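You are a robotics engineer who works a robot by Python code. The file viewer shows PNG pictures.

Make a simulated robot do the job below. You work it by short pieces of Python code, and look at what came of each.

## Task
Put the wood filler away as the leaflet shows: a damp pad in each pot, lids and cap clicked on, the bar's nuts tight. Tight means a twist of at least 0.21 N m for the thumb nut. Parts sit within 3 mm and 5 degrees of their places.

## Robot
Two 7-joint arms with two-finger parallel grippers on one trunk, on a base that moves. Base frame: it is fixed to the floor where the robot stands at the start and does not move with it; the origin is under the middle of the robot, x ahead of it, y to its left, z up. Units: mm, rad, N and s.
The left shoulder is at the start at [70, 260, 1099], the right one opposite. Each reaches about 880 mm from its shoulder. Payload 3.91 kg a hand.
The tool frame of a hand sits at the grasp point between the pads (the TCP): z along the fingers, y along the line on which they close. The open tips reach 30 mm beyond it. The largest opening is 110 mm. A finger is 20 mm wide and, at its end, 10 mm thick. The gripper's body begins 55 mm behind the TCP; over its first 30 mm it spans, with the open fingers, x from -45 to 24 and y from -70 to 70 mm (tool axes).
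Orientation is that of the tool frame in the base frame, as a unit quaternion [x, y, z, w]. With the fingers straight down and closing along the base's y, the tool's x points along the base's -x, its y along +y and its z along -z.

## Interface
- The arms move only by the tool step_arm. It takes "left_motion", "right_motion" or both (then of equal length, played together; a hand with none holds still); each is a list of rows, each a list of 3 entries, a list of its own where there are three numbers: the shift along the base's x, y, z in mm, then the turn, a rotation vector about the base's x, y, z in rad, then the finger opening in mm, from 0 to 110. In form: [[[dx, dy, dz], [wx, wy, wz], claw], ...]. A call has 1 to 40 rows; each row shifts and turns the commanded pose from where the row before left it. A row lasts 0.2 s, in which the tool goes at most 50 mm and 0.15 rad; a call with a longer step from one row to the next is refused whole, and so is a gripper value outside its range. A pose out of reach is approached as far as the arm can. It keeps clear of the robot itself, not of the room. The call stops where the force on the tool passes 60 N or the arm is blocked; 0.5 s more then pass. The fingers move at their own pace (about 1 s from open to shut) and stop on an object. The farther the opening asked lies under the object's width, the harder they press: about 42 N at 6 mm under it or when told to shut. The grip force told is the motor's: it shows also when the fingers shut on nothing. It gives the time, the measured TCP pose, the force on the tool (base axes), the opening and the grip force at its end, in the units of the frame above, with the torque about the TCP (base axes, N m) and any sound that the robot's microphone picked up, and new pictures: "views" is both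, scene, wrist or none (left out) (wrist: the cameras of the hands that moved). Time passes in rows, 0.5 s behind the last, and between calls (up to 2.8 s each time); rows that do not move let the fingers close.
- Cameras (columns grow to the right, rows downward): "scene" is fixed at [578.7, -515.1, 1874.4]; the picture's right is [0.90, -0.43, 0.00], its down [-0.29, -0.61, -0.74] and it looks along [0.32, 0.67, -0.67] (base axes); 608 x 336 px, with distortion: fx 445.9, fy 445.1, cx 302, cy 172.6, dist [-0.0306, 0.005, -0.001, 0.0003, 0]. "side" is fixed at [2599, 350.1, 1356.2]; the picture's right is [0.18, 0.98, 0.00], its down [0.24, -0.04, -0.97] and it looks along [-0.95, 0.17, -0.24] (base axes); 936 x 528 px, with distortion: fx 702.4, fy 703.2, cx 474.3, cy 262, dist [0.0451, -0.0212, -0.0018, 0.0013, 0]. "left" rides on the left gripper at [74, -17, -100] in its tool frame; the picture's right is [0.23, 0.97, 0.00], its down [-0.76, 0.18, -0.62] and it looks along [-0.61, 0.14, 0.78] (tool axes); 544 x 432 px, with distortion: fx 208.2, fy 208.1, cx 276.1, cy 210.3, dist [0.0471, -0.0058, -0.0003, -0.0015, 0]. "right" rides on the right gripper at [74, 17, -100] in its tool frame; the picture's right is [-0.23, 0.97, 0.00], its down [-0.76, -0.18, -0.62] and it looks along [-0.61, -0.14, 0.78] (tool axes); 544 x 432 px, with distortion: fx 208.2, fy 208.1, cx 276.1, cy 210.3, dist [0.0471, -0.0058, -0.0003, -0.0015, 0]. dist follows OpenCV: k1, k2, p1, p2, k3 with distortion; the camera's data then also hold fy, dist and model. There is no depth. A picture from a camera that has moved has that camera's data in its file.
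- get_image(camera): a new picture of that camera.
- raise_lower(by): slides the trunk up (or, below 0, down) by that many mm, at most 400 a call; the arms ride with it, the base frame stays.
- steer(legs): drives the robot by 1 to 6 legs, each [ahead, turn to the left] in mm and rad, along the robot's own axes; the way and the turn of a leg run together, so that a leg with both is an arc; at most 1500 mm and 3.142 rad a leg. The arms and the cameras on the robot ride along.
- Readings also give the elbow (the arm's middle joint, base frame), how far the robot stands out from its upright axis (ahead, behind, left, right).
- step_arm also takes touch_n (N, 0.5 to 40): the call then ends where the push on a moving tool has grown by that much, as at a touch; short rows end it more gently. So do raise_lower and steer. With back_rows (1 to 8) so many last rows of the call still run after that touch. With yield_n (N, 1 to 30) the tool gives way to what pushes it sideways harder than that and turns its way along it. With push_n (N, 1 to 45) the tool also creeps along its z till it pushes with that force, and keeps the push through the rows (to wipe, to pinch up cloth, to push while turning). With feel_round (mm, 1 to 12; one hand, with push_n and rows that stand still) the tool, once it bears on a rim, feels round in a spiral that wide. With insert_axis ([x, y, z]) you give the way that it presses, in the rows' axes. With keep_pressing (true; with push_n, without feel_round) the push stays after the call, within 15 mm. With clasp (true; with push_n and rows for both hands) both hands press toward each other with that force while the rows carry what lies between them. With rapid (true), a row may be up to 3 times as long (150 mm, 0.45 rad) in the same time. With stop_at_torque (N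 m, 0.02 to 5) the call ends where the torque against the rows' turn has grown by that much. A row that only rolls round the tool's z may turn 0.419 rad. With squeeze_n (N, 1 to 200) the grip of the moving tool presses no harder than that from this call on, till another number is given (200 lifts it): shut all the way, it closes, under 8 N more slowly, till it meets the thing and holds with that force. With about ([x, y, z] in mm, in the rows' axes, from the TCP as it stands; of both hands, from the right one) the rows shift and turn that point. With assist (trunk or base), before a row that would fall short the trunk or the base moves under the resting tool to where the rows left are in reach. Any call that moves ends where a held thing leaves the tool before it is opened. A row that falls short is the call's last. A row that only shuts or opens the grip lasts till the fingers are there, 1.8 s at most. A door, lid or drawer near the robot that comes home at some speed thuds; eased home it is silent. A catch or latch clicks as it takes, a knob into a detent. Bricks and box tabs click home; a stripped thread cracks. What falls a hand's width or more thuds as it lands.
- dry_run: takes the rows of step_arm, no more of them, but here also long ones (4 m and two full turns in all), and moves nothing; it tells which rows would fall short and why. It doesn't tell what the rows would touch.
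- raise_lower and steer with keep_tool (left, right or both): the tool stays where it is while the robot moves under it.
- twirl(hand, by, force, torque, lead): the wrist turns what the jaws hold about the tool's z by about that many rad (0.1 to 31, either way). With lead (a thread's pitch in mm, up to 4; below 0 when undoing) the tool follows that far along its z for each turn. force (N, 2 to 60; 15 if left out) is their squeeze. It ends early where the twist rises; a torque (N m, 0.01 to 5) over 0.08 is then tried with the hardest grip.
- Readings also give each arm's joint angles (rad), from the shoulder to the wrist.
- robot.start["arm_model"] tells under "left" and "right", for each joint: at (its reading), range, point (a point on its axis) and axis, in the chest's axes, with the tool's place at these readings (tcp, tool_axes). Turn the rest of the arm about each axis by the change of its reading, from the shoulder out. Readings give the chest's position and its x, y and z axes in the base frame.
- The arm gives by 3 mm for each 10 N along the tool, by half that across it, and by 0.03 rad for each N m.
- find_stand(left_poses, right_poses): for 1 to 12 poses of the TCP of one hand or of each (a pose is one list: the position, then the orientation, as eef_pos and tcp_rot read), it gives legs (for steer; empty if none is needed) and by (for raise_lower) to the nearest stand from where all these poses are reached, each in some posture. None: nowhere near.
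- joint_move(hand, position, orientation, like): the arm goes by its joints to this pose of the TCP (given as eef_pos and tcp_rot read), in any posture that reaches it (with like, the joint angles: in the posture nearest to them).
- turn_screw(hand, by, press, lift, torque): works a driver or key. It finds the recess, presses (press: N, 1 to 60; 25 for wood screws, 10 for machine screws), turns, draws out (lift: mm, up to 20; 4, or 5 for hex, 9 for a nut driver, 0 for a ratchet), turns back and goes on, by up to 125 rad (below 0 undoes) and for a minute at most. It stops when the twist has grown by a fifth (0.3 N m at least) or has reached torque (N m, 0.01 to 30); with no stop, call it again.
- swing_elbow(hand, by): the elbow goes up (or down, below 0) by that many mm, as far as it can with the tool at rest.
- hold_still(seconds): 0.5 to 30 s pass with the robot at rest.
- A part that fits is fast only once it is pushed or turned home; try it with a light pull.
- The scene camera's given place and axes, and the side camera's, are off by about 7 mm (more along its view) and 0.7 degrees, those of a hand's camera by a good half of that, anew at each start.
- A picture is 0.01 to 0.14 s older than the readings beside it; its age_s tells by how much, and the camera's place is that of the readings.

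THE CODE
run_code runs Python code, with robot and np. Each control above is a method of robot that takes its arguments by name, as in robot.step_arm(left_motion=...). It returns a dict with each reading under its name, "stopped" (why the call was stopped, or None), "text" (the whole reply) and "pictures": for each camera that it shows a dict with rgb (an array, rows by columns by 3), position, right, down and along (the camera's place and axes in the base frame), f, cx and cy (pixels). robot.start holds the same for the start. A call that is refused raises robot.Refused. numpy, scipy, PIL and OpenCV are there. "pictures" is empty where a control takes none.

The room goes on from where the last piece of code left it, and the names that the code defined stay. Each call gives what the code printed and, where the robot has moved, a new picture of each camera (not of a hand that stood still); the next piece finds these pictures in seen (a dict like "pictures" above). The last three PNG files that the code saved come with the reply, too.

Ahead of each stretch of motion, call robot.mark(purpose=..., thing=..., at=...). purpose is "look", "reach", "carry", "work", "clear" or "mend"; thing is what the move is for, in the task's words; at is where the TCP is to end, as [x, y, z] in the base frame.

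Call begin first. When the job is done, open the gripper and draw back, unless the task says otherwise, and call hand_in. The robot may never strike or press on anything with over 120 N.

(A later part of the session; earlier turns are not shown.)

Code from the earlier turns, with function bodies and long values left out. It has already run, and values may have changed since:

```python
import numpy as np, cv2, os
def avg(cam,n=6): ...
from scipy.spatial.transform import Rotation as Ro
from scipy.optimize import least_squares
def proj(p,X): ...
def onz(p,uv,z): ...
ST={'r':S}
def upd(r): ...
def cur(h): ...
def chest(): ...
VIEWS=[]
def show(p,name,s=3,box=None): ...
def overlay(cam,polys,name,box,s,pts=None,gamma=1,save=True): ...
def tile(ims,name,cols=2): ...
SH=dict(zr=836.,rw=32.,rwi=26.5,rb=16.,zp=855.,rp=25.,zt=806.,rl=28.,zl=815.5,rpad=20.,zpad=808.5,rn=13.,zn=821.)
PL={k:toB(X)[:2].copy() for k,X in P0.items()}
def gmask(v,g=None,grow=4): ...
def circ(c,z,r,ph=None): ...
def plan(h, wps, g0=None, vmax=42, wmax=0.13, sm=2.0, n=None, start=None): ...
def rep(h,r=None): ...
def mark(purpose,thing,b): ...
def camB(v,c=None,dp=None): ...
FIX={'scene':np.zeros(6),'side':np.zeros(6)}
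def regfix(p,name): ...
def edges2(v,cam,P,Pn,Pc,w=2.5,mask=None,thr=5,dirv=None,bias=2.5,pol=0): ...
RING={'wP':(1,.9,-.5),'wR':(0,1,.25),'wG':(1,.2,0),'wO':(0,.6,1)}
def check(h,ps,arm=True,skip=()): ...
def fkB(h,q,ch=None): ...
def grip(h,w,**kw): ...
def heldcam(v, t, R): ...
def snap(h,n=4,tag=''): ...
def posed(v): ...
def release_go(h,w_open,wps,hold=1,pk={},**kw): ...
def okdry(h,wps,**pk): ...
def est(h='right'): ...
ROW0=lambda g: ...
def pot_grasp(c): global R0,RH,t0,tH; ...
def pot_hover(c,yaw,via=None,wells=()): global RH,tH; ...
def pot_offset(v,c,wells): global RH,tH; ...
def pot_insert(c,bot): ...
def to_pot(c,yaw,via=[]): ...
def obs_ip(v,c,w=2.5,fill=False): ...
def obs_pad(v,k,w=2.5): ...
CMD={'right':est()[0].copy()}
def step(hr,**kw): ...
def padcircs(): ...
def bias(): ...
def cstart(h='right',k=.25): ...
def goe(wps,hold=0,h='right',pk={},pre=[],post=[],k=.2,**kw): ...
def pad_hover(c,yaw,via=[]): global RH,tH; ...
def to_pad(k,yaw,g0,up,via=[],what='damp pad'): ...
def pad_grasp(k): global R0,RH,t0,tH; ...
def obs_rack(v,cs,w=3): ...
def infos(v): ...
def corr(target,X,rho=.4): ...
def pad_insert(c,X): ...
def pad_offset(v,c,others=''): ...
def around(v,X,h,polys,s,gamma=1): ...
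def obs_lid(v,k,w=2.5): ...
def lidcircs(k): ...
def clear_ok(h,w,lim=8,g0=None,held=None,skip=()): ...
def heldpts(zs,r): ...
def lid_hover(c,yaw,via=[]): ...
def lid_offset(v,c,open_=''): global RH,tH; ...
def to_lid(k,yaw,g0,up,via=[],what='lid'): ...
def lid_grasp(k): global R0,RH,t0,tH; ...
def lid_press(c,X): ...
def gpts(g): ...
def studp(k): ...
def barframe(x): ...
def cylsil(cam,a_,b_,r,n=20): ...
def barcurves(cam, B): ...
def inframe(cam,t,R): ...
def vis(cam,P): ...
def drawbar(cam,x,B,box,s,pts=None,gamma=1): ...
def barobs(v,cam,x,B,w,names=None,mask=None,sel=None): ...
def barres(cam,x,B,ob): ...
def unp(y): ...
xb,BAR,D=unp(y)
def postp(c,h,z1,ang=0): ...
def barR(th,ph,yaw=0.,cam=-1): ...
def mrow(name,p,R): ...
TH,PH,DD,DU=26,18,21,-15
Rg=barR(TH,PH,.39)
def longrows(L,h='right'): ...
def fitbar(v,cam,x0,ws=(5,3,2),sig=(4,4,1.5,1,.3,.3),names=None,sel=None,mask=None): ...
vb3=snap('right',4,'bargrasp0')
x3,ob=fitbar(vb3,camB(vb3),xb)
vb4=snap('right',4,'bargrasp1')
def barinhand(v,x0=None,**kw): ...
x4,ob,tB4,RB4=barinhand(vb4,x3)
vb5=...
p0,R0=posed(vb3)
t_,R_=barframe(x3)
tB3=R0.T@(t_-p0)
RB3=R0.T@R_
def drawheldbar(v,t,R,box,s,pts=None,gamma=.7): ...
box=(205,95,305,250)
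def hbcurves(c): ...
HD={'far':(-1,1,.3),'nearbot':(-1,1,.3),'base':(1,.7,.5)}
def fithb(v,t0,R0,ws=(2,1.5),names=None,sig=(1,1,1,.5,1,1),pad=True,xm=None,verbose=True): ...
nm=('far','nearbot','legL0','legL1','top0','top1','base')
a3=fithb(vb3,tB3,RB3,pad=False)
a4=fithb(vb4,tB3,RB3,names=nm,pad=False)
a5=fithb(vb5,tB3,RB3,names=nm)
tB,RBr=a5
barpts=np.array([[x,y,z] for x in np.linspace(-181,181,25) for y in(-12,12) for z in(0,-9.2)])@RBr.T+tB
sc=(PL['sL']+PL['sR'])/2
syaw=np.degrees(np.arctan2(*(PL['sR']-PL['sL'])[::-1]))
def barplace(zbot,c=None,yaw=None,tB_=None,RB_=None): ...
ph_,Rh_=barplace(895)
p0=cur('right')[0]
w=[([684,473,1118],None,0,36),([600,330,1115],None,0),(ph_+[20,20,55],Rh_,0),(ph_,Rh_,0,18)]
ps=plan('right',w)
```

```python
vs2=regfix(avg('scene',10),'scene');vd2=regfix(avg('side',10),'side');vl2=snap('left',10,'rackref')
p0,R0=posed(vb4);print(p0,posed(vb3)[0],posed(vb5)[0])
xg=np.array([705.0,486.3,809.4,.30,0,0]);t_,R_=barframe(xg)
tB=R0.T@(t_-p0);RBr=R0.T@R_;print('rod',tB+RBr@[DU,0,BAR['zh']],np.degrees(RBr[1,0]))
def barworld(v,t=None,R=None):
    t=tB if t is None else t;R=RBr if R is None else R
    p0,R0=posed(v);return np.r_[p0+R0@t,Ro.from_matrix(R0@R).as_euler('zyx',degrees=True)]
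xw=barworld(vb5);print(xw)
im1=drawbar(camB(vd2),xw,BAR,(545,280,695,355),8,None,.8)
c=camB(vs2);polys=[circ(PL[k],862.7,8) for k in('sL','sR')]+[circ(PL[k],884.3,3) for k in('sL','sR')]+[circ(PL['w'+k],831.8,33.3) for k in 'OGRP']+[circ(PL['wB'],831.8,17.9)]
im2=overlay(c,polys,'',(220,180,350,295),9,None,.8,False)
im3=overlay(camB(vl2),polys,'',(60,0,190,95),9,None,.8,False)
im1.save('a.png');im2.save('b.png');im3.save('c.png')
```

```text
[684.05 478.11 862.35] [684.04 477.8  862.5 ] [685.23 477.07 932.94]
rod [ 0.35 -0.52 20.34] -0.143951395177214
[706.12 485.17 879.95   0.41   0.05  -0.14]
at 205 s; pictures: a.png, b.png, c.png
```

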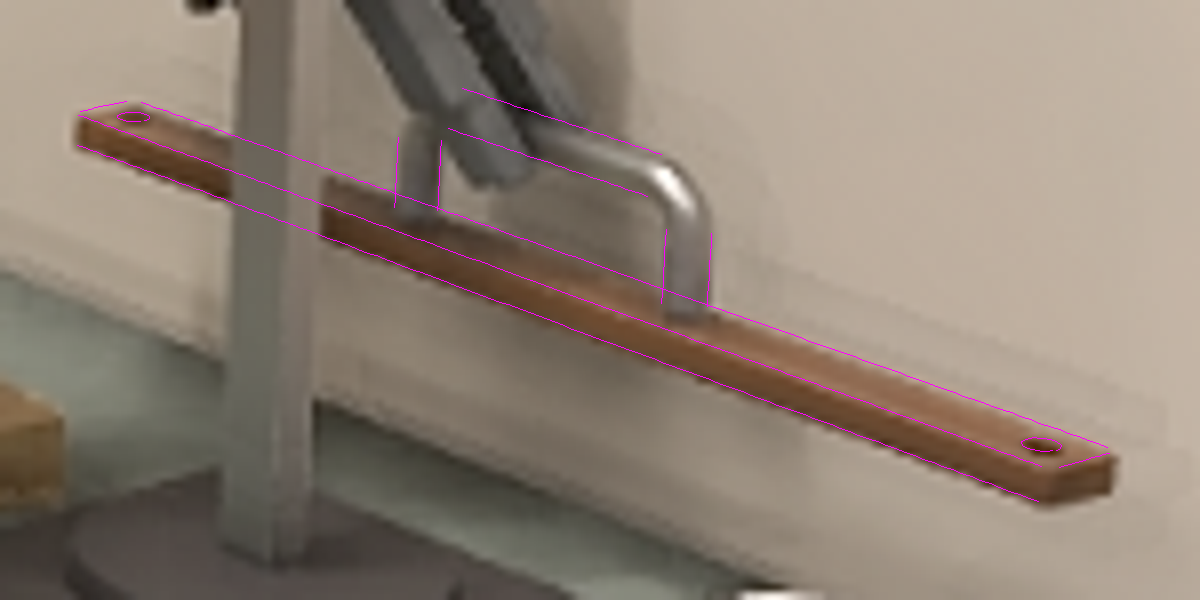

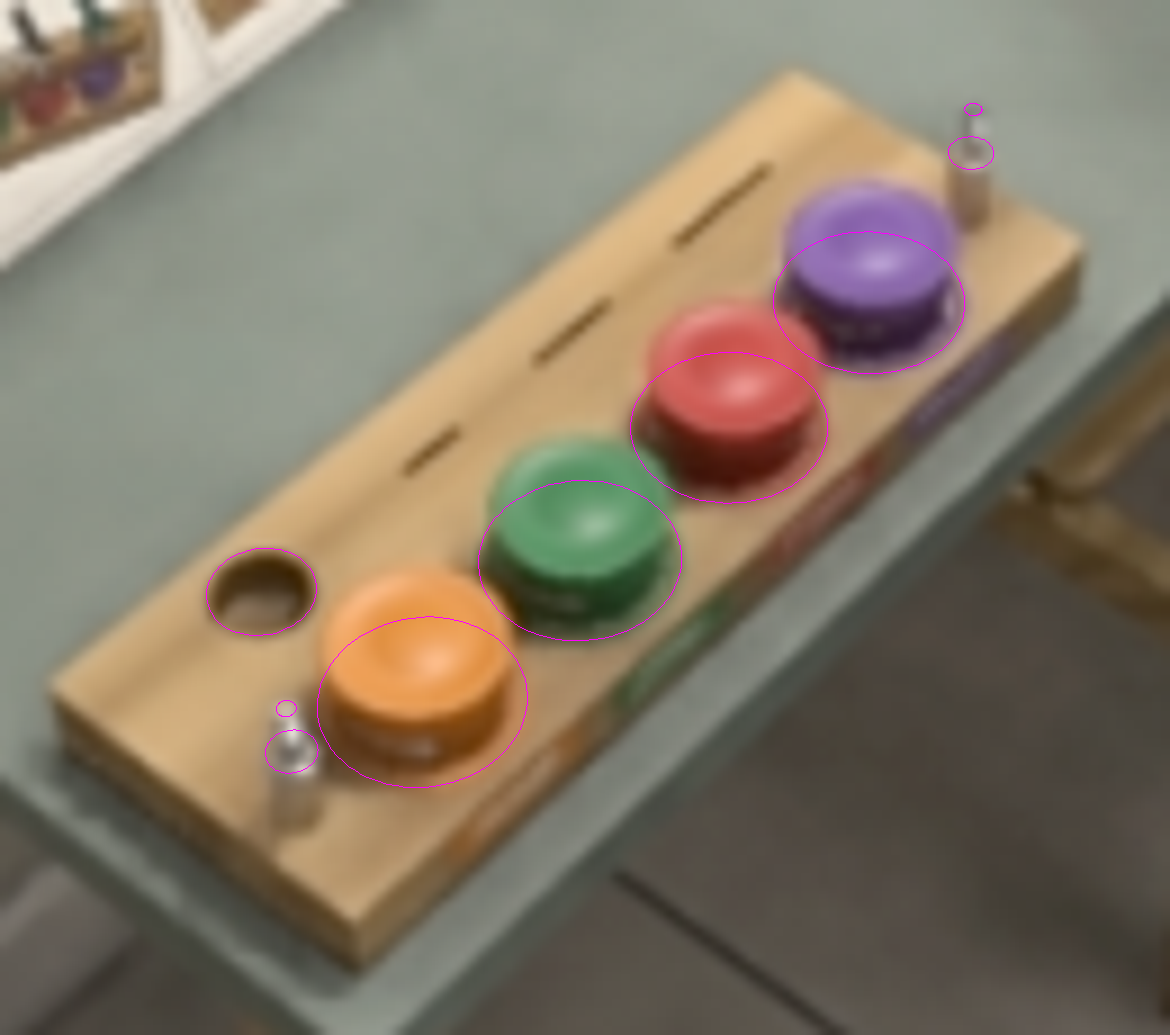

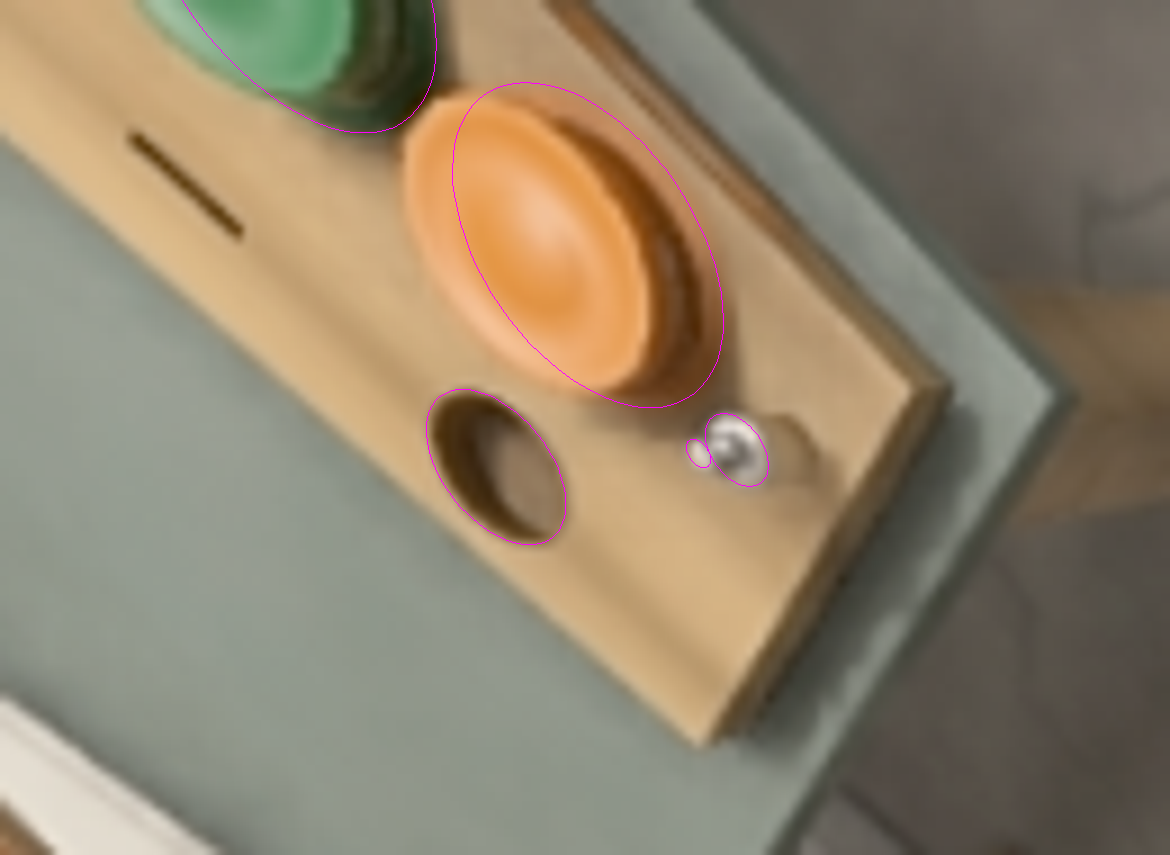

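```python
barpts=np.array([[x,y,z] for x in np.linspace(-181,181,49) for y in(-12,12) for z in(0,-9.2)])@RBr.T+tB
ph_,Rh_=barplace(894);print(ph_)
w=[([684,472,1114],None,0,36),([600,330,1110],None,0,40),(ph_+[20,20,50],Rh_,0,40),(ph_,Rh_,0,16)]
if clear_ok('right',w,lim=8,held=barpts,skip=('table',)):
    mark('carry','bar',ph_);r=goe(w,hold=2);print(r['stopped']);rep('right');print(r['right_joint angles'],chest()[0])
    vb6=snap('right',8,'barhoverrack');vs3=regfix(avg('scene',10),'scene');vd3=regfix(avg('side',10),'side');vl3=snap('left',10,'barrack')
    xw=barworld(vb6);print(xw)
    show(vb6,'a.png',2.2)
    def rackpolys(): return [circ(PL[k],862.7,8) for k in('sL','sR')]+[circ(PL[k],884.3,3) for k in('sL','sR')]+[circ(PL['wB'],831.8,17.9)]
    im=drawbar(camB(vs3),xw,BAR,(220,170,350,285),9,None,.8);im.save('b.png')
    tile([drawbar(camB(vd3),xw,BAR,(275,255,385,345),8,None,.8),drawbar(camB(vl3),xw,BAR,(60,0,170,90),8,None,.8)],'c.png',2)
```

```text
[149.57  26.82 956.17]
clear {'wall': (13, 0), 'post': (15, 2), 'rings': (28, 0), 'studs': (9, 28), 'pots': (32, 28)}
right t 211.4 p [149.53  27.78 956.3 ] yaw -89.60 z [17.36 24.23] F [-0.21 -0.23 -1.1 ] M [-0.03  0.03  0.01] w 10.9 gf 42.1
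   meas-cmd [-0.15  0.11 -1.95]
None
right t 211.4 p [149.53  27.78 956.3 ] yaw -89.60 z [17.36 24.23] F [-0.21 -0.23 -1.1 ] M [-0.03  0.03  0.01] w 10.9 gf 42.1
[1.737, -0.302, -2.347, 1.677, -1.285, 0.089, -0.564] [ 335.31 -404.89 1317.  ]
[169.16  35.81 903.8    0.32   0.33   0.17]
at 211 s; pictures: scene, right, side, a.png, b.png, c.png
```

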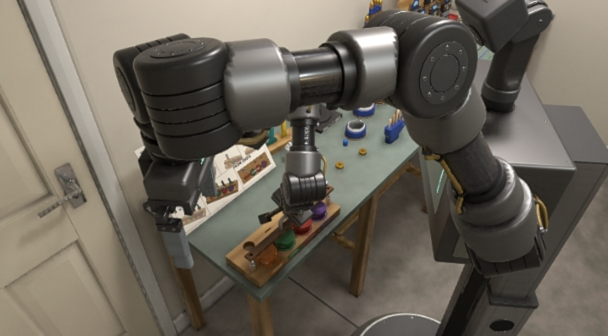

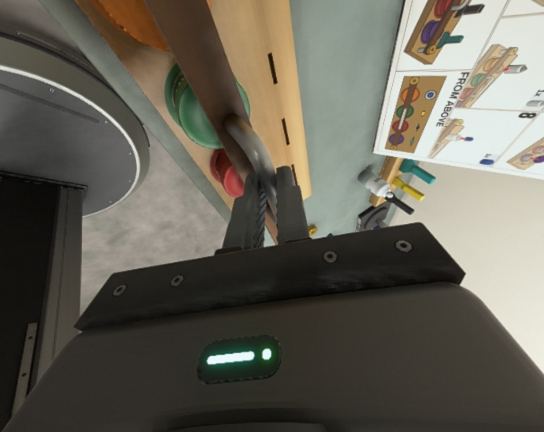

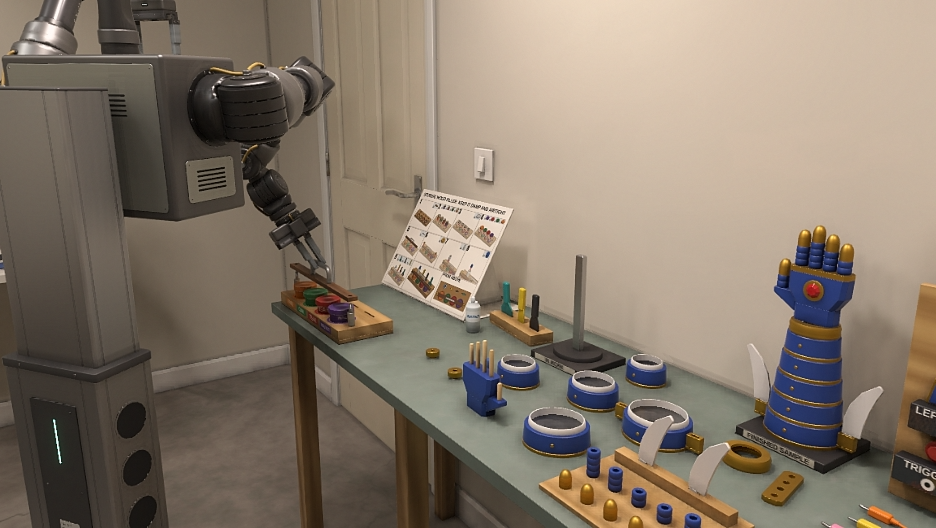

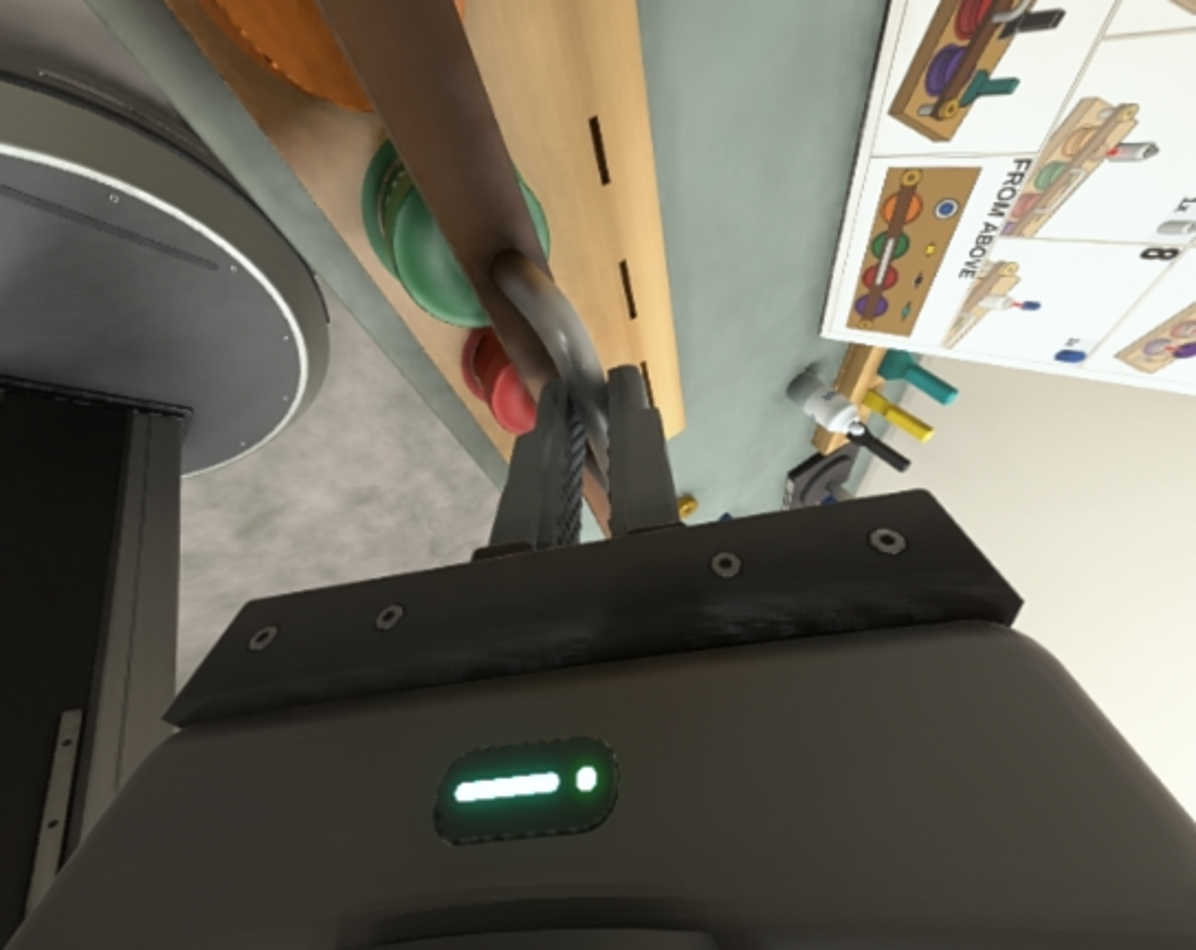

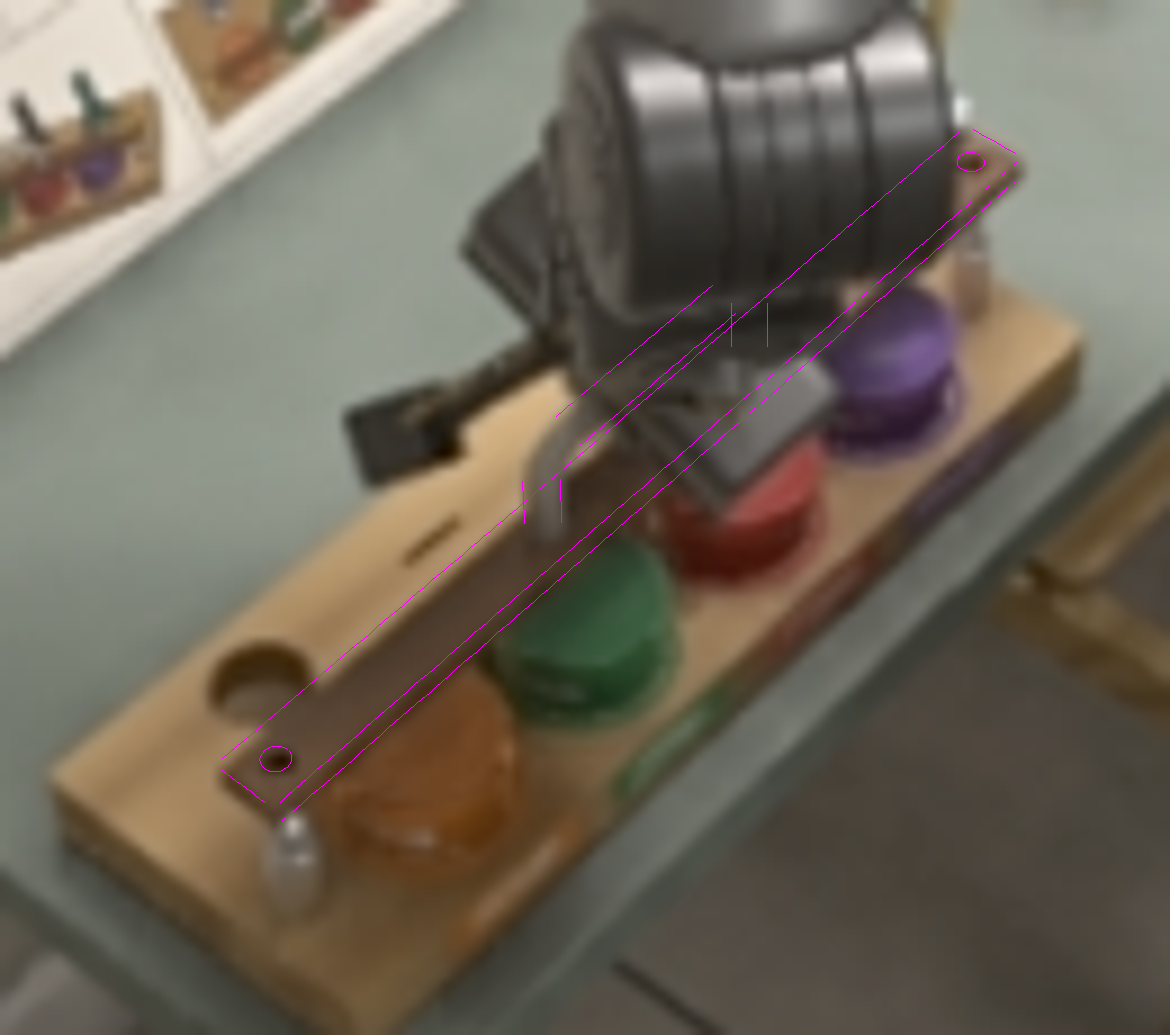

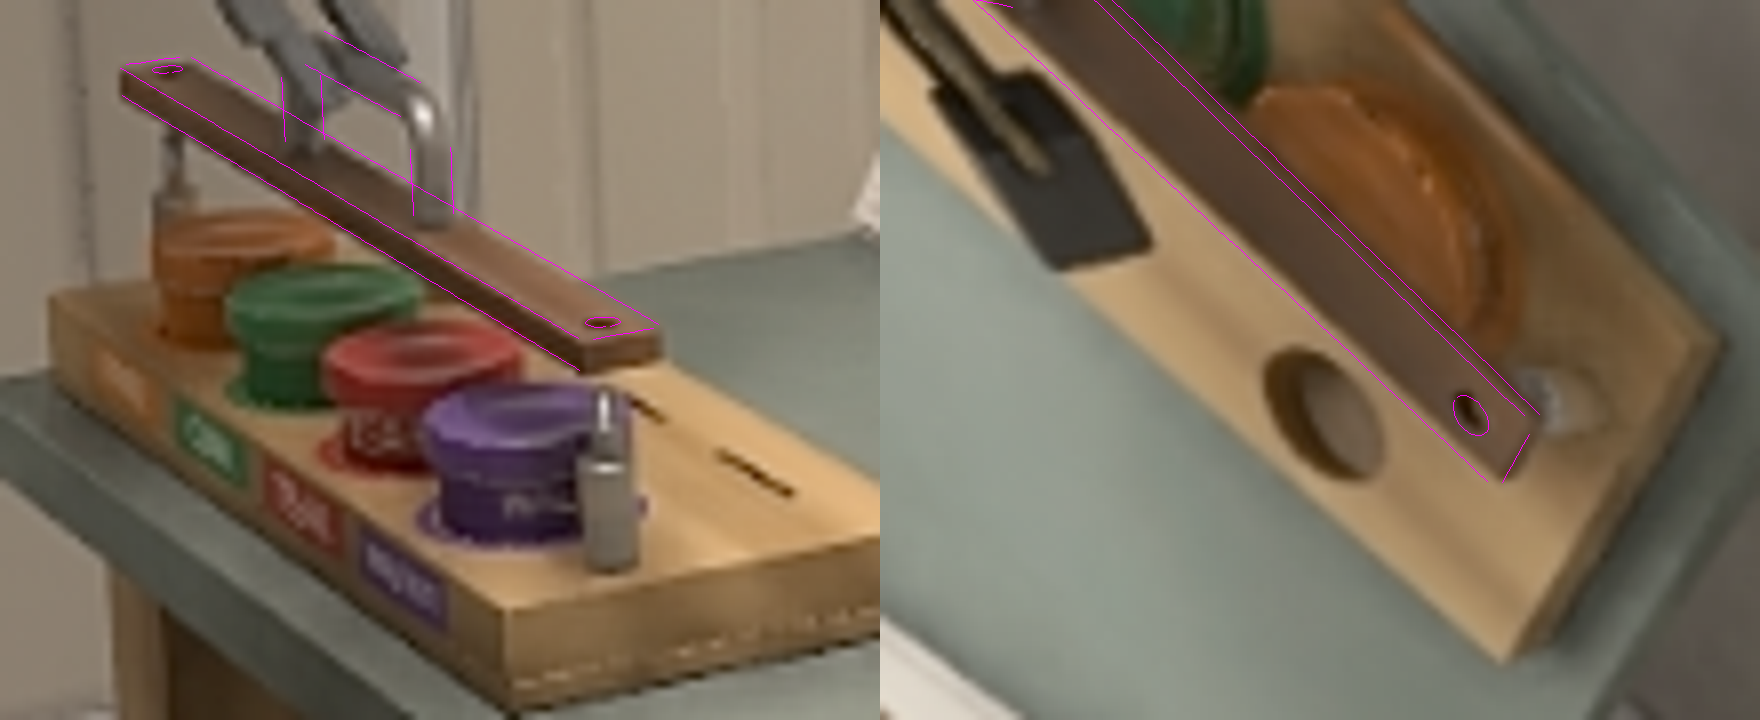

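```python
ZR=SH['zr'];ry=np.radians(.24);Rr=Ro.from_euler('z',ry).as_matrix()
def seg(a,b,inside,n=None):
    a,b=np.array(a,float),np.array(b,float);L=np.linalg.norm(b-a);n=n or max(4,int(L/3));P=a+np.linspace(0,1,n)[:,None]*(b-a)
    return P,P+(b-a)/L*.1,P+np.array(inside,float)
def slotcurves(s,n=14):
    u,v,hl,hw=s[:4];yaw=ry if len(s)<5 else s[4];R=Ro.from_euler('z',yaw).as_matrix();c=np.array([u,v,ZR]);T=lambda x,y:c+R@[x,y,0]
    return {'f':seg(T(-hl+2,-hw),T(hl-2,-hw),[0,1,0],n),'b':seg(T(-hl+2,hw),T(hl-2,hw),[0,-1,0],n),'l':seg(T(-hl,-hw*.4),T(-hl,hw*.4),[1,0,0],3),'r':seg(T(hl,-hw*.4),T(hl,hw*.4),[-1,0,0],3)}
SL={'s1':np.array([135.2,104.6,14,1.5]),'s2':np.array([206.1,104.9,19,1.5]),'s3':np.array([285.,105.3,26,1.5])}
cands=[v for v in VIEWS if v.get('hand')=='right' and 'dp' in v]
for k in SL:
    L=[]
    for v in cands:
        c=camB(v);P=np.array([[SL[k][0]+a*SL[k][2],SL[k][1],ZR] for a in(-1,0,1)])
        if not vis(c,P).all(): continue
        uv=proj(c,P);m=gmask(v)|v.get('xm',0)
        if (uv<5).any() or (uv[:,0]>538).any() or (uv[:,1]>420).any() or m[uv[:,1].astype(int),uv[:,0].astype(int)].any(): continue
        L.append((round(np.linalg.norm(P[1]-c['position'])),v['id']))
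    print(k,sorted(L))
```

```text
s1 [(177, 29), (187, 25), (192, 33), (192, 54), (197, 18), (203, 28), (207, 24), (209, 59), (214, 32), (236, 16), (354, 26), (475, 2), (493, 0)]
s2 [(172, 25), (177, 33), (190, 37), (194, 24), (195, 59), (201, 32), (205, 16), (215, 36), (282, 27), (286, 13), (295, 26), (338, 30), (448, 2), (467, 0)]
s3 [(160, 52), (167, 15), (174, 37), (185, 14), (189, 41), (196, 49), (200, 36), (213, 40), (238, 26), (258, 31), (264, 13), (430, 2), (449, 0)]
at 211 s; pictures: none, as the robot has not moved
```

```python
def curveobs(v,cam,cs,w,dirv,m=None,thr=6):
    ob=[]
    if m is None:
        m=gmask(v) if 'hand' in v else np.zeros(v['rgb'].shape[:2],np.uint8)
        if 'xm' in v: m=m|v['xm']
    for k,(P,Pn,Pc) in cs.items():
        ok=np.where(vis(cam,P))[0]
        if len(ok)<3: continue
        dv=dirv[k] if isinstance(dirv,dict) else dirv
        I,uv,n=edges2(v,cam,P[ok],Pn[ok],Pc[ok],w,m,dirv=dv,thr=thr)
        if len(I)>=3: ob.append((k,ok[I],uv,n))
    return ob
def curveres(cam,cs,ob,sig=.3,nn=8):
    return np.concatenate([((proj(cam,cs[k][0][I])-uv)*n).sum(1)/sig*min(1,np.sqrt(nn/len(I))) for k,I,uv,n in ob]+[np.zeros(0)])
SV={'s1':[29,25,33,54,18,28,24,59,32,16],'s2':[25,33,37,24,59,32,16,36],'s3':[52,15,37,14,41,49,36,40,26]}
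ims=[];SLv={}
for k in SL:
    out=[]
    for i in SV[k]:
        v=VIEWS[i];cam=camB(v);s=np.r_[SL[k][:4],ry]
        for w_ in(4,2.5,1.5):
            ob=curveobs(v,cam,slotcurves(s),w_,(1,.8,.5),thr=15)
            if len(ob)<2: break
            s0=s.copy();s=least_squares(lambda x:np.r_[curveres(cam,slotcurves(x),ob),(x-s0)/[5,5,5,1,.02]],s,loss='soft_l1').x
        print(k,i,s[:4].round(2),np.degrees(s[4]).round(2),len(ob));out.append(s)
        if i in SV[k][:3]: ims.append(around(v,[s[0],s[1],ZR],36,[c[0] for c in slotcurves(s).values()],6))
    SLv[k]=np.array(out);print(k,'median',np.median(out,0))
tile(ims,'a.png',3)
```

```text
s1 29 [135.16 104.9   12.73   2.1 ] 0.21 4
s1 25 [135.46 104.89  12.74   2.07] 0.29 4
s1 33 [135.22 104.95  12.81   2.08] 0.08 4
s1 54 [135.18 104.92  12.73   2.12] 0.17 4
s1 18 [135.14 104.83  12.75   2.09] 0.07 4
s1 28 [135.21 104.92  12.72   2.07] 0.04 4
s1 24 [135.24 105.06  12.75   2.08] 0.15 4
s1 59 [135.21 105.12  12.71   2.08] 0.33 4
s1 32 [135.08 105.02  12.87   2.08] 0.3 4
s1 16 [135.25 105.27  12.75   2.13] 0.27 4
s1 median [135.21 104.93  12.74   2.08   0.  ]
s2 25 [205.09 105.07  18.77   2.07] 0.1 4
s2 33 [205.08 105.11  18.75   2.07] 0.12 4
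s2 37 [204.99 105.31  18.8    2.05] 0.09 4
s2 24 [205.11 105.28  18.77   2.08] 0.15 4
s2 59 [205.07 105.4   18.82   2.06] 0.23 4
s2 32 [205.06 105.22  18.76   2.06] 0.12 4
s2 16 [205.17 105.54  18.77   2.15] 0.23 4
s2 36 [205.16 105.28  18.9    2.04] 0.19 4
s2 median [205.08 105.28  18.77   2.07   0.  ]
s3 52 [285.26 105.53  25.78   2.17] 0.21 4
s3 15 [284.99 105.04  25.68   1.98] 0.15 4
s3 37 [284.94 105.51  25.77   2.1 ] 0.23 4
s3 14 [285.12 105.08  25.73   2.03] 0.06 4
s3 41 [285.01 105.51  25.85   2.05] 0.04 4
s3 49 [285.14 105.42  25.83   2.08] 0.1 4
s3 36 [284.97 105.5   25.8    2.07] 0.25 4
s3 40 [285.09 105.47  25.87   2.05] -0.06 4
s3 26 [285.71 105.98  25.54   2.13] 0.42 4
s3 median [285.09 105.5   25.78   2.07   0.  ]
at 211 s; pictures: a.png
```

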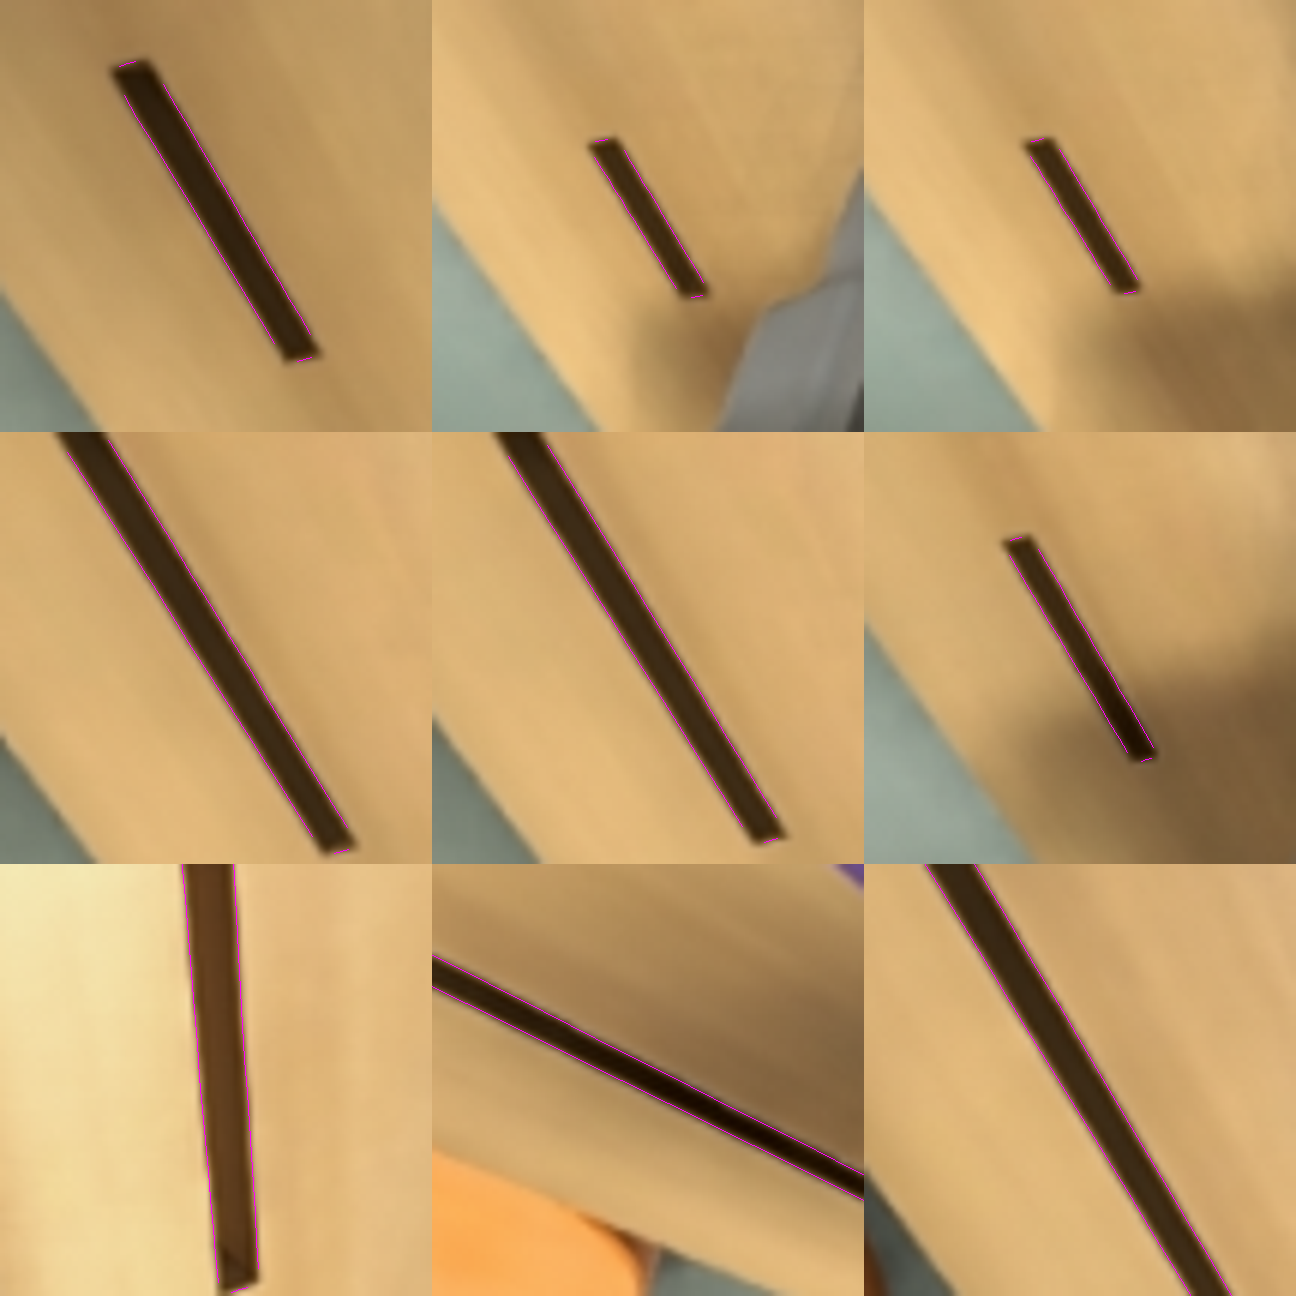

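```python
SL={k:np.r_[np.median(SLv[k],0)[:4]] for k in SL}
RC=np.r_[sc,ZR];Tr=lambda x,y,z=0:RC+Rr@[x,y,z]
RE=dict(b=95.,f=-39.5,l=-183.,r=185.)
def rackedges(E):
    return {'eb':seg(Tr(E['l']+8,E['b']),Tr(E['r']-8,E['b']),[0,-1,0],120),'ef':seg(Tr(E['l']+8,E['f']),Tr(E['r']-8,E['f']),[0,1,0],120),
            'el':seg(Tr(E['l'],E['f']+8),Tr(E['l'],E['b']-8),[1,0,0],40),'er':seg(Tr(E['r'],E['f']+8),Tr(E['r'],E['b']-8),[-1,0,0],40)}
def silh(cam,E):
    c=Rr.T@(cam['position']-RC);return [k for k,ok in(('eb',c[1]<E['b']-5),('ef',c[1]>E['f']+5),('el',c[0]>E['l']+5),('er',c[0]<E['r']-5)) if ok]
acc={k:[] for k in RE}
for v in cands:
    cam=camB(v)
    if np.linalg.norm(cam['position'][:2]-[170,40])>330 or cam['position'][2]>1130: continue
    for k in silh(cam,RE):
        E=dict(RE);kk=k[1]
        for w_ in(5,2.5,1.5):
            cs={k:rackedges(E)[k]};P=cs[k][0];near=np.linalg.norm(P-cam['position'],axis=1)<270
            ob=curveobs(v,cam,cs,w_,(-1,.1,.8),thr=8)
            ob=[(a,I[near[I]],uv[near[I]],n[near[I]]) for a,I,uv,n in ob if near[I].sum()>12]
            if not ob: break
            s=least_squares(lambda x:curveres(cam,rackedges({**E,kk:x[0]}),ob,nn=1e9),[E[kk]],loss='cauchy');E[kk]=s.x[0]
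        if ob and np.median(np.abs(s.fun))<.8: acc[kk].append((v['id'],round(E[kk],2),len(ob[0][1])))
for k in acc: print(k,acc[k]);RE[k]=float(np.median([a[1] for a in acc[k]])) if acc[k] else RE[k]
print(RE)
```

```text
b [(14, np.float64(95.67), 37), (15, np.float64(95.54), 23), (18, np.float64(96.06), 53), (21, np.float64(95.95), 37), (24, np.float64(96.24), 52), (25, np.float64(95.96), 53), (28, np.float64(96.16), 62), (29, np.float64(96.12), 61), (32, np.float64(96.19), 67), (33, np.float64(96.03), 63), (36, np.float64(96.18), 67), (37, np.float64(96.17), 63), (40, np.float64(96.03), 51), (41, np.float64(96.09), 47), (44, np.float64(95.84), 34), (45, np.float64(95.94), 34), (49, np.float64(96.12), 52), (54, np.float64(96.12), 51), (59, np.float64(96.38), 53)]
f [(18, np.float64(-39.6), 32), (21, np.float64(-39.9), 23), (24, np.float64(-39.67), 31), (25, np.float64(-39.67), 26), (28, np.float64(-39.62), 52), (29, np.float64(-39.59), 51), (32, np.float64(-39.78), 65), (33, np.float64(-39.8), 54), (36, np.float64(-39.86), 65), (37, np.float64(-39.81), 54), (40, np.float64(-39.91), 57), (41, np.float64(-39.94), 47), (44, np.float64(-39.9), 23), (45, np.float64(-39.95), 21), (49, np.float64(-39.94), 31), (54, np.float64(-39.68), 30), (59, np.float64(-39.8), 32)]
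l []
r []
{'b': 96.09, 'f': -39.8, 'l': -183.0, 'r': 185.0}
at 211 s; pictures: none, as the robot has not moved
```

```python
def hullmask(cam,P,shape,grow=3):
    m=np.zeros(shape,np.uint8);P=np.array(P,float);P=P[vis(cam,P)]
    if len(P)>2: cv2.fillConvexPoly(m,cv2.convexHull(np.round(proj(cam,P)).astype(np.int32)),1)
    return cv2.dilate(m,np.ones((2*grow+1,)*2,np.uint8))
def barmask(cam,x,shape,grow=3):
    t,R=barframe(x);m=np.zeros(shape,np.uint8)
    for a in np.arange(-181,181,20.1): m|=hullmask(cam,t+np.array([[xx,y,z] for xx in(a,a+20.1) for y in(-12,12) for z in(0,-9.2)])@R.T,shape,grow)
    for b in([[-56,-44],[0,41]],[[44,56],[0,41]],[[-56,56],[29,41]]): m|=hullmask(cam,t+np.array([[xx,y,z] for xx in b[0] for y in(-6,6) for z in b[1]])@R.T,shape,grow)
    return m
def lidmask(cam,shape,grow=2):
    m=np.zeros(shape,np.uint8)
    for k in 'OGRP':
        m|=hullmask(cam,np.vstack([circ(PL['w'+k],z,29.8) for z in(851.5,861.6)]),shape,grow)|hullmask(cam,np.vstack([circ(PL['w'+k],z,26.7) for z in(831.8,852)]),shape,grow)
    return m
def rackcurves(cam,rings=True):
    cs={k:c for k,c in rackedges(RE).items() if k in('eb','ef') and k in silh(cam,RE)};dv={k:(-1,.1,.8) for k in cs}
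    for s_ in SL:
        for k,c in slotcurves(SL[s_]).items(): cs[s_+k]=c;dv[s_+k]=(1,.8,.5)
    ph=np.linspace(0,2*np.pi,72,endpoint=False)
    for k,r_,d_ in([('wB',SH['rb'],(1,.8,.5))]+([(k,SH['rw'],RING[k]) for k in('wG','wR','wP')] if rings else [])):
        cs[k]=(circ(PL[k],ZR,r_,ph),circ(PL[k],ZR,r_,ph+.01),np.array([[*PL[k],ZR]]*72));dv[k]=d_
    return cs,dv
def fitcam(v,m,sig=(1,1,1,3,3,3),ws=(3,2,1.5),skip=(),verbose=True,rings=True,sg=.3,thr=8):
    hand='hand' in v;x=np.zeros(6) if hand else FIX[v['name']].copy();x0=x.copy()
    C=(lambda x:camB(v,dp=x)) if hand else (lambda x:camB(v,c=x))
    for w_ in ws:
        cam=C(x);cs,dv=rackcurves(cam,rings);cs={k:c for k,c in cs.items() if not any(k.startswith(s_) for s_ in skip)}
        ob=curveobs(v,cam,cs,w_,dv,m=m,thr=thr)
        s=least_squares(lambda x:np.r_[curveres(C(x),cs,ob,sg),(x-x0)/np.array(sig)],x,loss='soft_l1',f_scale=.7);x=s.x
    cov=np.linalg.inv(s.jac.T@s.jac)
    if verbose: print('dp',(x-x0).round(2),'+-',np.sqrt(np.diag(cov)).round(2),[(k,len(I)) for k,I,_,_ in ob],'rms',np.sqrt(np.mean(s.fun**2)).round(2))
    if hand: v['dp']=x
    v['_ro']=(cs,ob);v['_cov']=cov;v['_cam']=C(x);return x
def drawfit(v,box,s,extra=[],gamma=.8):
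    cs,ob=v['_ro'];cam=v['_cam'];return overlay(cam,[c[0][vis(cam,c[0])] for c in cs.values() if vis(cam,c[0]).sum()>1]+extra,'',box,s,np.vstack([o[2] for o in ob]),gamma,False)
cam=camB(vb6);shp=(432,544);print(cam['position'])
m6=gmask(vb6,grow=2)|barmask(cam,xw,shp)|lidmask(cam,shp)
fitcam(vb6,m6);xw=barworld(vb6);print('bar by right cam',xw,'target',sc,syaw)
a6=fithb(vb6,tB,RBr,names=('far','nearbot','legL0','legL1','base'),sig=(.5,.5,.3,.2,.2,.7))
tile([drawfit(vb6,(80,0,330,250),4),drawheldbar(vb6,tB,RBr,(80,0,330,250),4,vb6['_hb'],.55)],'a.png',2)
```

```text
[  44.39   11.43 1034.84]
dp [-0.31 -0.95 -0.17  2.3  -1.54 -1.43] +- [0.3  0.38 0.3  3.01 2.08 0.97] [('eb', 85), ('ef', 69), ('s1f', 14), ('s1b', 14), ('s1l', 3), ('s1r', 3), ('s2f', 14), ('s2b', 14), ('s2l', 3), ('s2r', 3), ('s3b', 7), ('wG', 15), ('wR', 14)] rms 0.23
bar by right cam [168.94  34.96 903.68   0.24   0.24   0.3 ] target [170.53  34.98] 0.23583467651331064
dx [ 0.53  0.26 -0.52 -0.   -0.56 -0.67] +- [0.32 0.13 0.74 0.11 0.52 0.3 ] [('far', 18), ('nearbot', 21), ('legL0', 8), ('legL1', 8), ('base', 15)] rms 0.96 rod [ 0.44 -0.22 21.25] yawH 0.11
at 211 s; pictures: a.png
```

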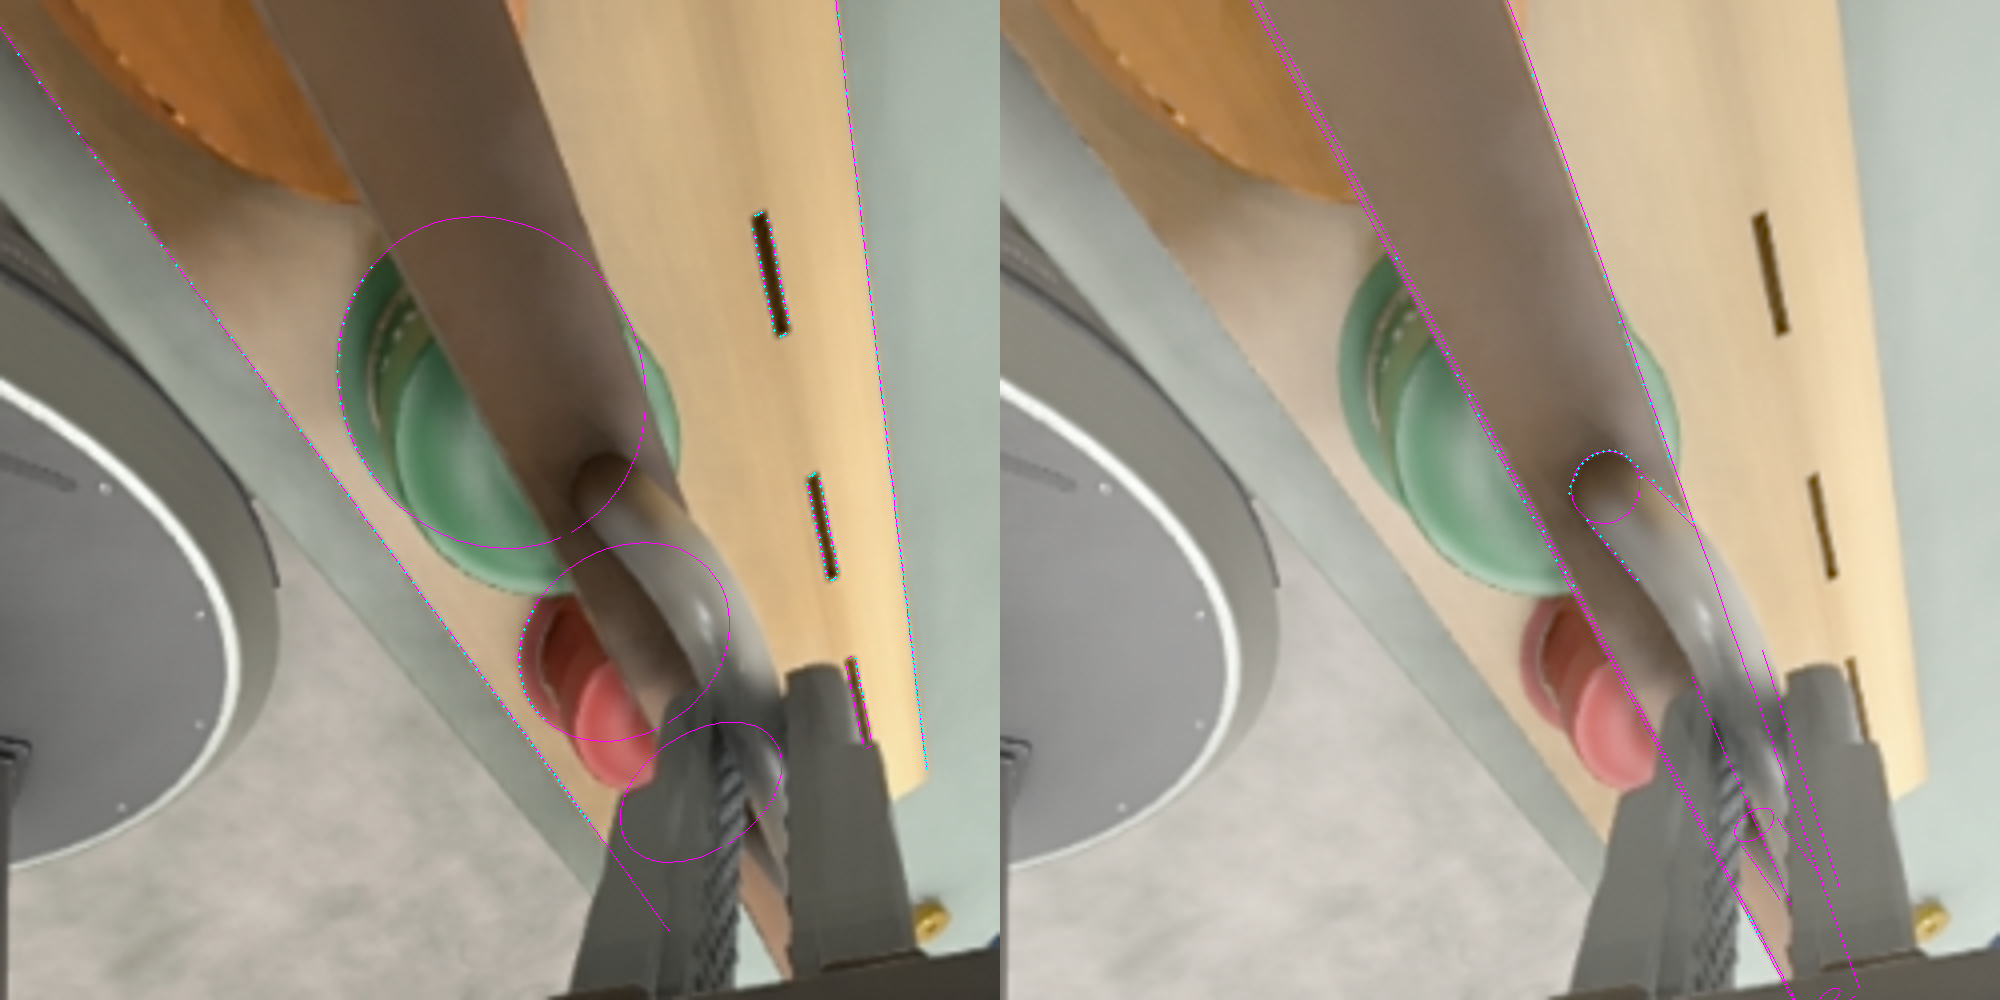

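```python
def fullmask(v,x,extraP=None):
    cam=camB(v);shp=v['rgb'].shape[:2];m=lidmask(cam,shp,1)
    if x is not None:
        m|=barmask(cam,x,shp,2);p,R=posed(vb6);m|=hullmask(cam,p+gpts(12)@R.T,shp,2)
        pts=fkB('right',np.array(ST['r']['right_joint angles']))[2]
        m|=hullmask(cam,np.vstack([q+55*np.vstack([np.eye(3),-np.eye(3)]) for q in pts[4:]]),shp,3)
    for k in('sL','sR'): m|=hullmask(cam,np.vstack([circ(PL[k],z,8) for z in(832,884)]),shp,1)
    return m
fitcam(vs2,fullmask(vs2,None),sig=(3,3,3,3,3,3),ws=(2,1.5),rings=False,thr=4)
fitcam(vs3,fullmask(vs3,xw),sig=(3,3,3,3,3,3),ws=(2,1.5),rings=False,thr=4)
fitcam(vl3,fullmask(vl3,xw),sig=(2,2,2,4,4,4),ws=(2,1.5),rings=False,thr=4)
fitcam(vd3,fullmask(vd3,xw),sig=(3,3,3,2,2,2),ws=(2,1.5),rings=False,thr=4,skip=('eb','ef','wB'))
def blob(v,cam,X,rad=3.):
    c=proj(cam,X)[0];g=v['rgb'].astype(float).sum(2);ys,xs=np.mgrid[int(c[1])-4:int(c[1])+6,int(c[0])-4:int(c[0])+6];G=g[ys,xs]
    def res(p):
        wgt=np.exp(-((xs-c[0])**2+(ys-c[1])**2)/(2*rad**2)*1.5)*(np.hypot(xs-c[0],ys-c[1])<=rad)
        dx,dy=xs-p[0],ys-p[1];q=(dx*p[3])**2+(dy*p[4]+dx*p[5])**2
        return ((p[6]-p[2]*np.exp(-q/2)-G)*wgt).ravel()
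    s=least_squares(res,[c[0],c[1],80,1,1,0,np.median(G)]);return s.x[:2]
t_,R_=barframe(xw)
for nm_,v,cam,sides in(('scene2',vs3,vs2['_cam'],(-1,1)),('scene3',vs3,vs3['_cam'],(-1,1)),('left',vl3,vl3['_cam'],(-1,))):
    for s_ in sides:
        X=t_+R_@[s_*BAR['hs'],0,0];uv=blob(v,cam,X,2.8);print(nm_,s_,onz(cam,uv,X[2]).round(2),'model',X.round(2),'stud',PL['sL' if s_<0 else 'sR'])
def barpolys(cam,x):
    t,R=barframe(x);c=inframe(cam,t,R);cs=barcurves(c,BAR);return [cs[k][0]@R.T+t for k in('far','nearbot','holeL','holeR','endL','endR')]
drawfit(vs3,(220,170,350,285),9,barpolys(vs3['_cam'],xw)).save('a.png')
tile([drawfit(vd3,(285,255,395,345),8,barpolys(vd3['_cam'],xw)+rackpolys()),drawfit(vl3,(60,0,170,90),8,barpolys(vl3['_cam'],xw)+rackpolys())],'b.png',2)
```

```text
dp [ 2.61  1.77 -1.6   0.07  0.47  0.37] +- [3.07 3.06 3.27 2.32 2.13 1.92] [('eb', 120), ('s1f', 14), ('s1b', 14), ('s1l', 3), ('s1r', 3), ('s2f', 14), ('s2b', 14), ('s2l', 3), ('s2r', 3), ('s3f', 14), ('s3b', 14), ('s3l', 3), ('s3r', 3), ('wB', 70)] rms 0.49
dp [ 0.2   0.25  0.25  0.22 -0.41 -0.01] +- [2.53 2.59 2.8  2.03 2.14 2.51] [('eb', 42), ('wB', 38)] rms 0.24
dp [-0.01  0.26  0.24  0.81 -0.48  0.5 ] +- [1.7  1.78 1.94 2.65 2.53 3.36] [('eb', 37), ('wB', 62)] rms 0.16
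dp [-0.09 -0.06  0.18 -0.08  0.3   0.16] +- [2.82 2.4  2.33 1.85 1.45 1.39] [('s2f', 3), ('s2b', 7), ('s2r', 3), ('s3f', 14), ('s3b', 14), ('s3l', 3), ('s3r', 3)] rms 0.76
scene2 -1 [  2.64  34.33 904.38] model [  1.14  34.26 904.38] stud [ 2.81 34.29]
scene2 1 [334.67  38.16 902.98] model [336.75  35.66 902.98] stud [338.25  35.67]
scene3 -1 [  2.39  34.23 904.38] model [  1.14  34.26 904.38] stud [ 2.81 34.29]
scene3 1 [333.35  39.9  902.98] model [336.75  35.66 902.98] stud [338.25  35.67]
left -1 [  5.8   33.88 904.38] model [  1.14  34.26 904.38] stud [ 2.81 34.29]
at 211 s; pictures: a.png, b.png
```

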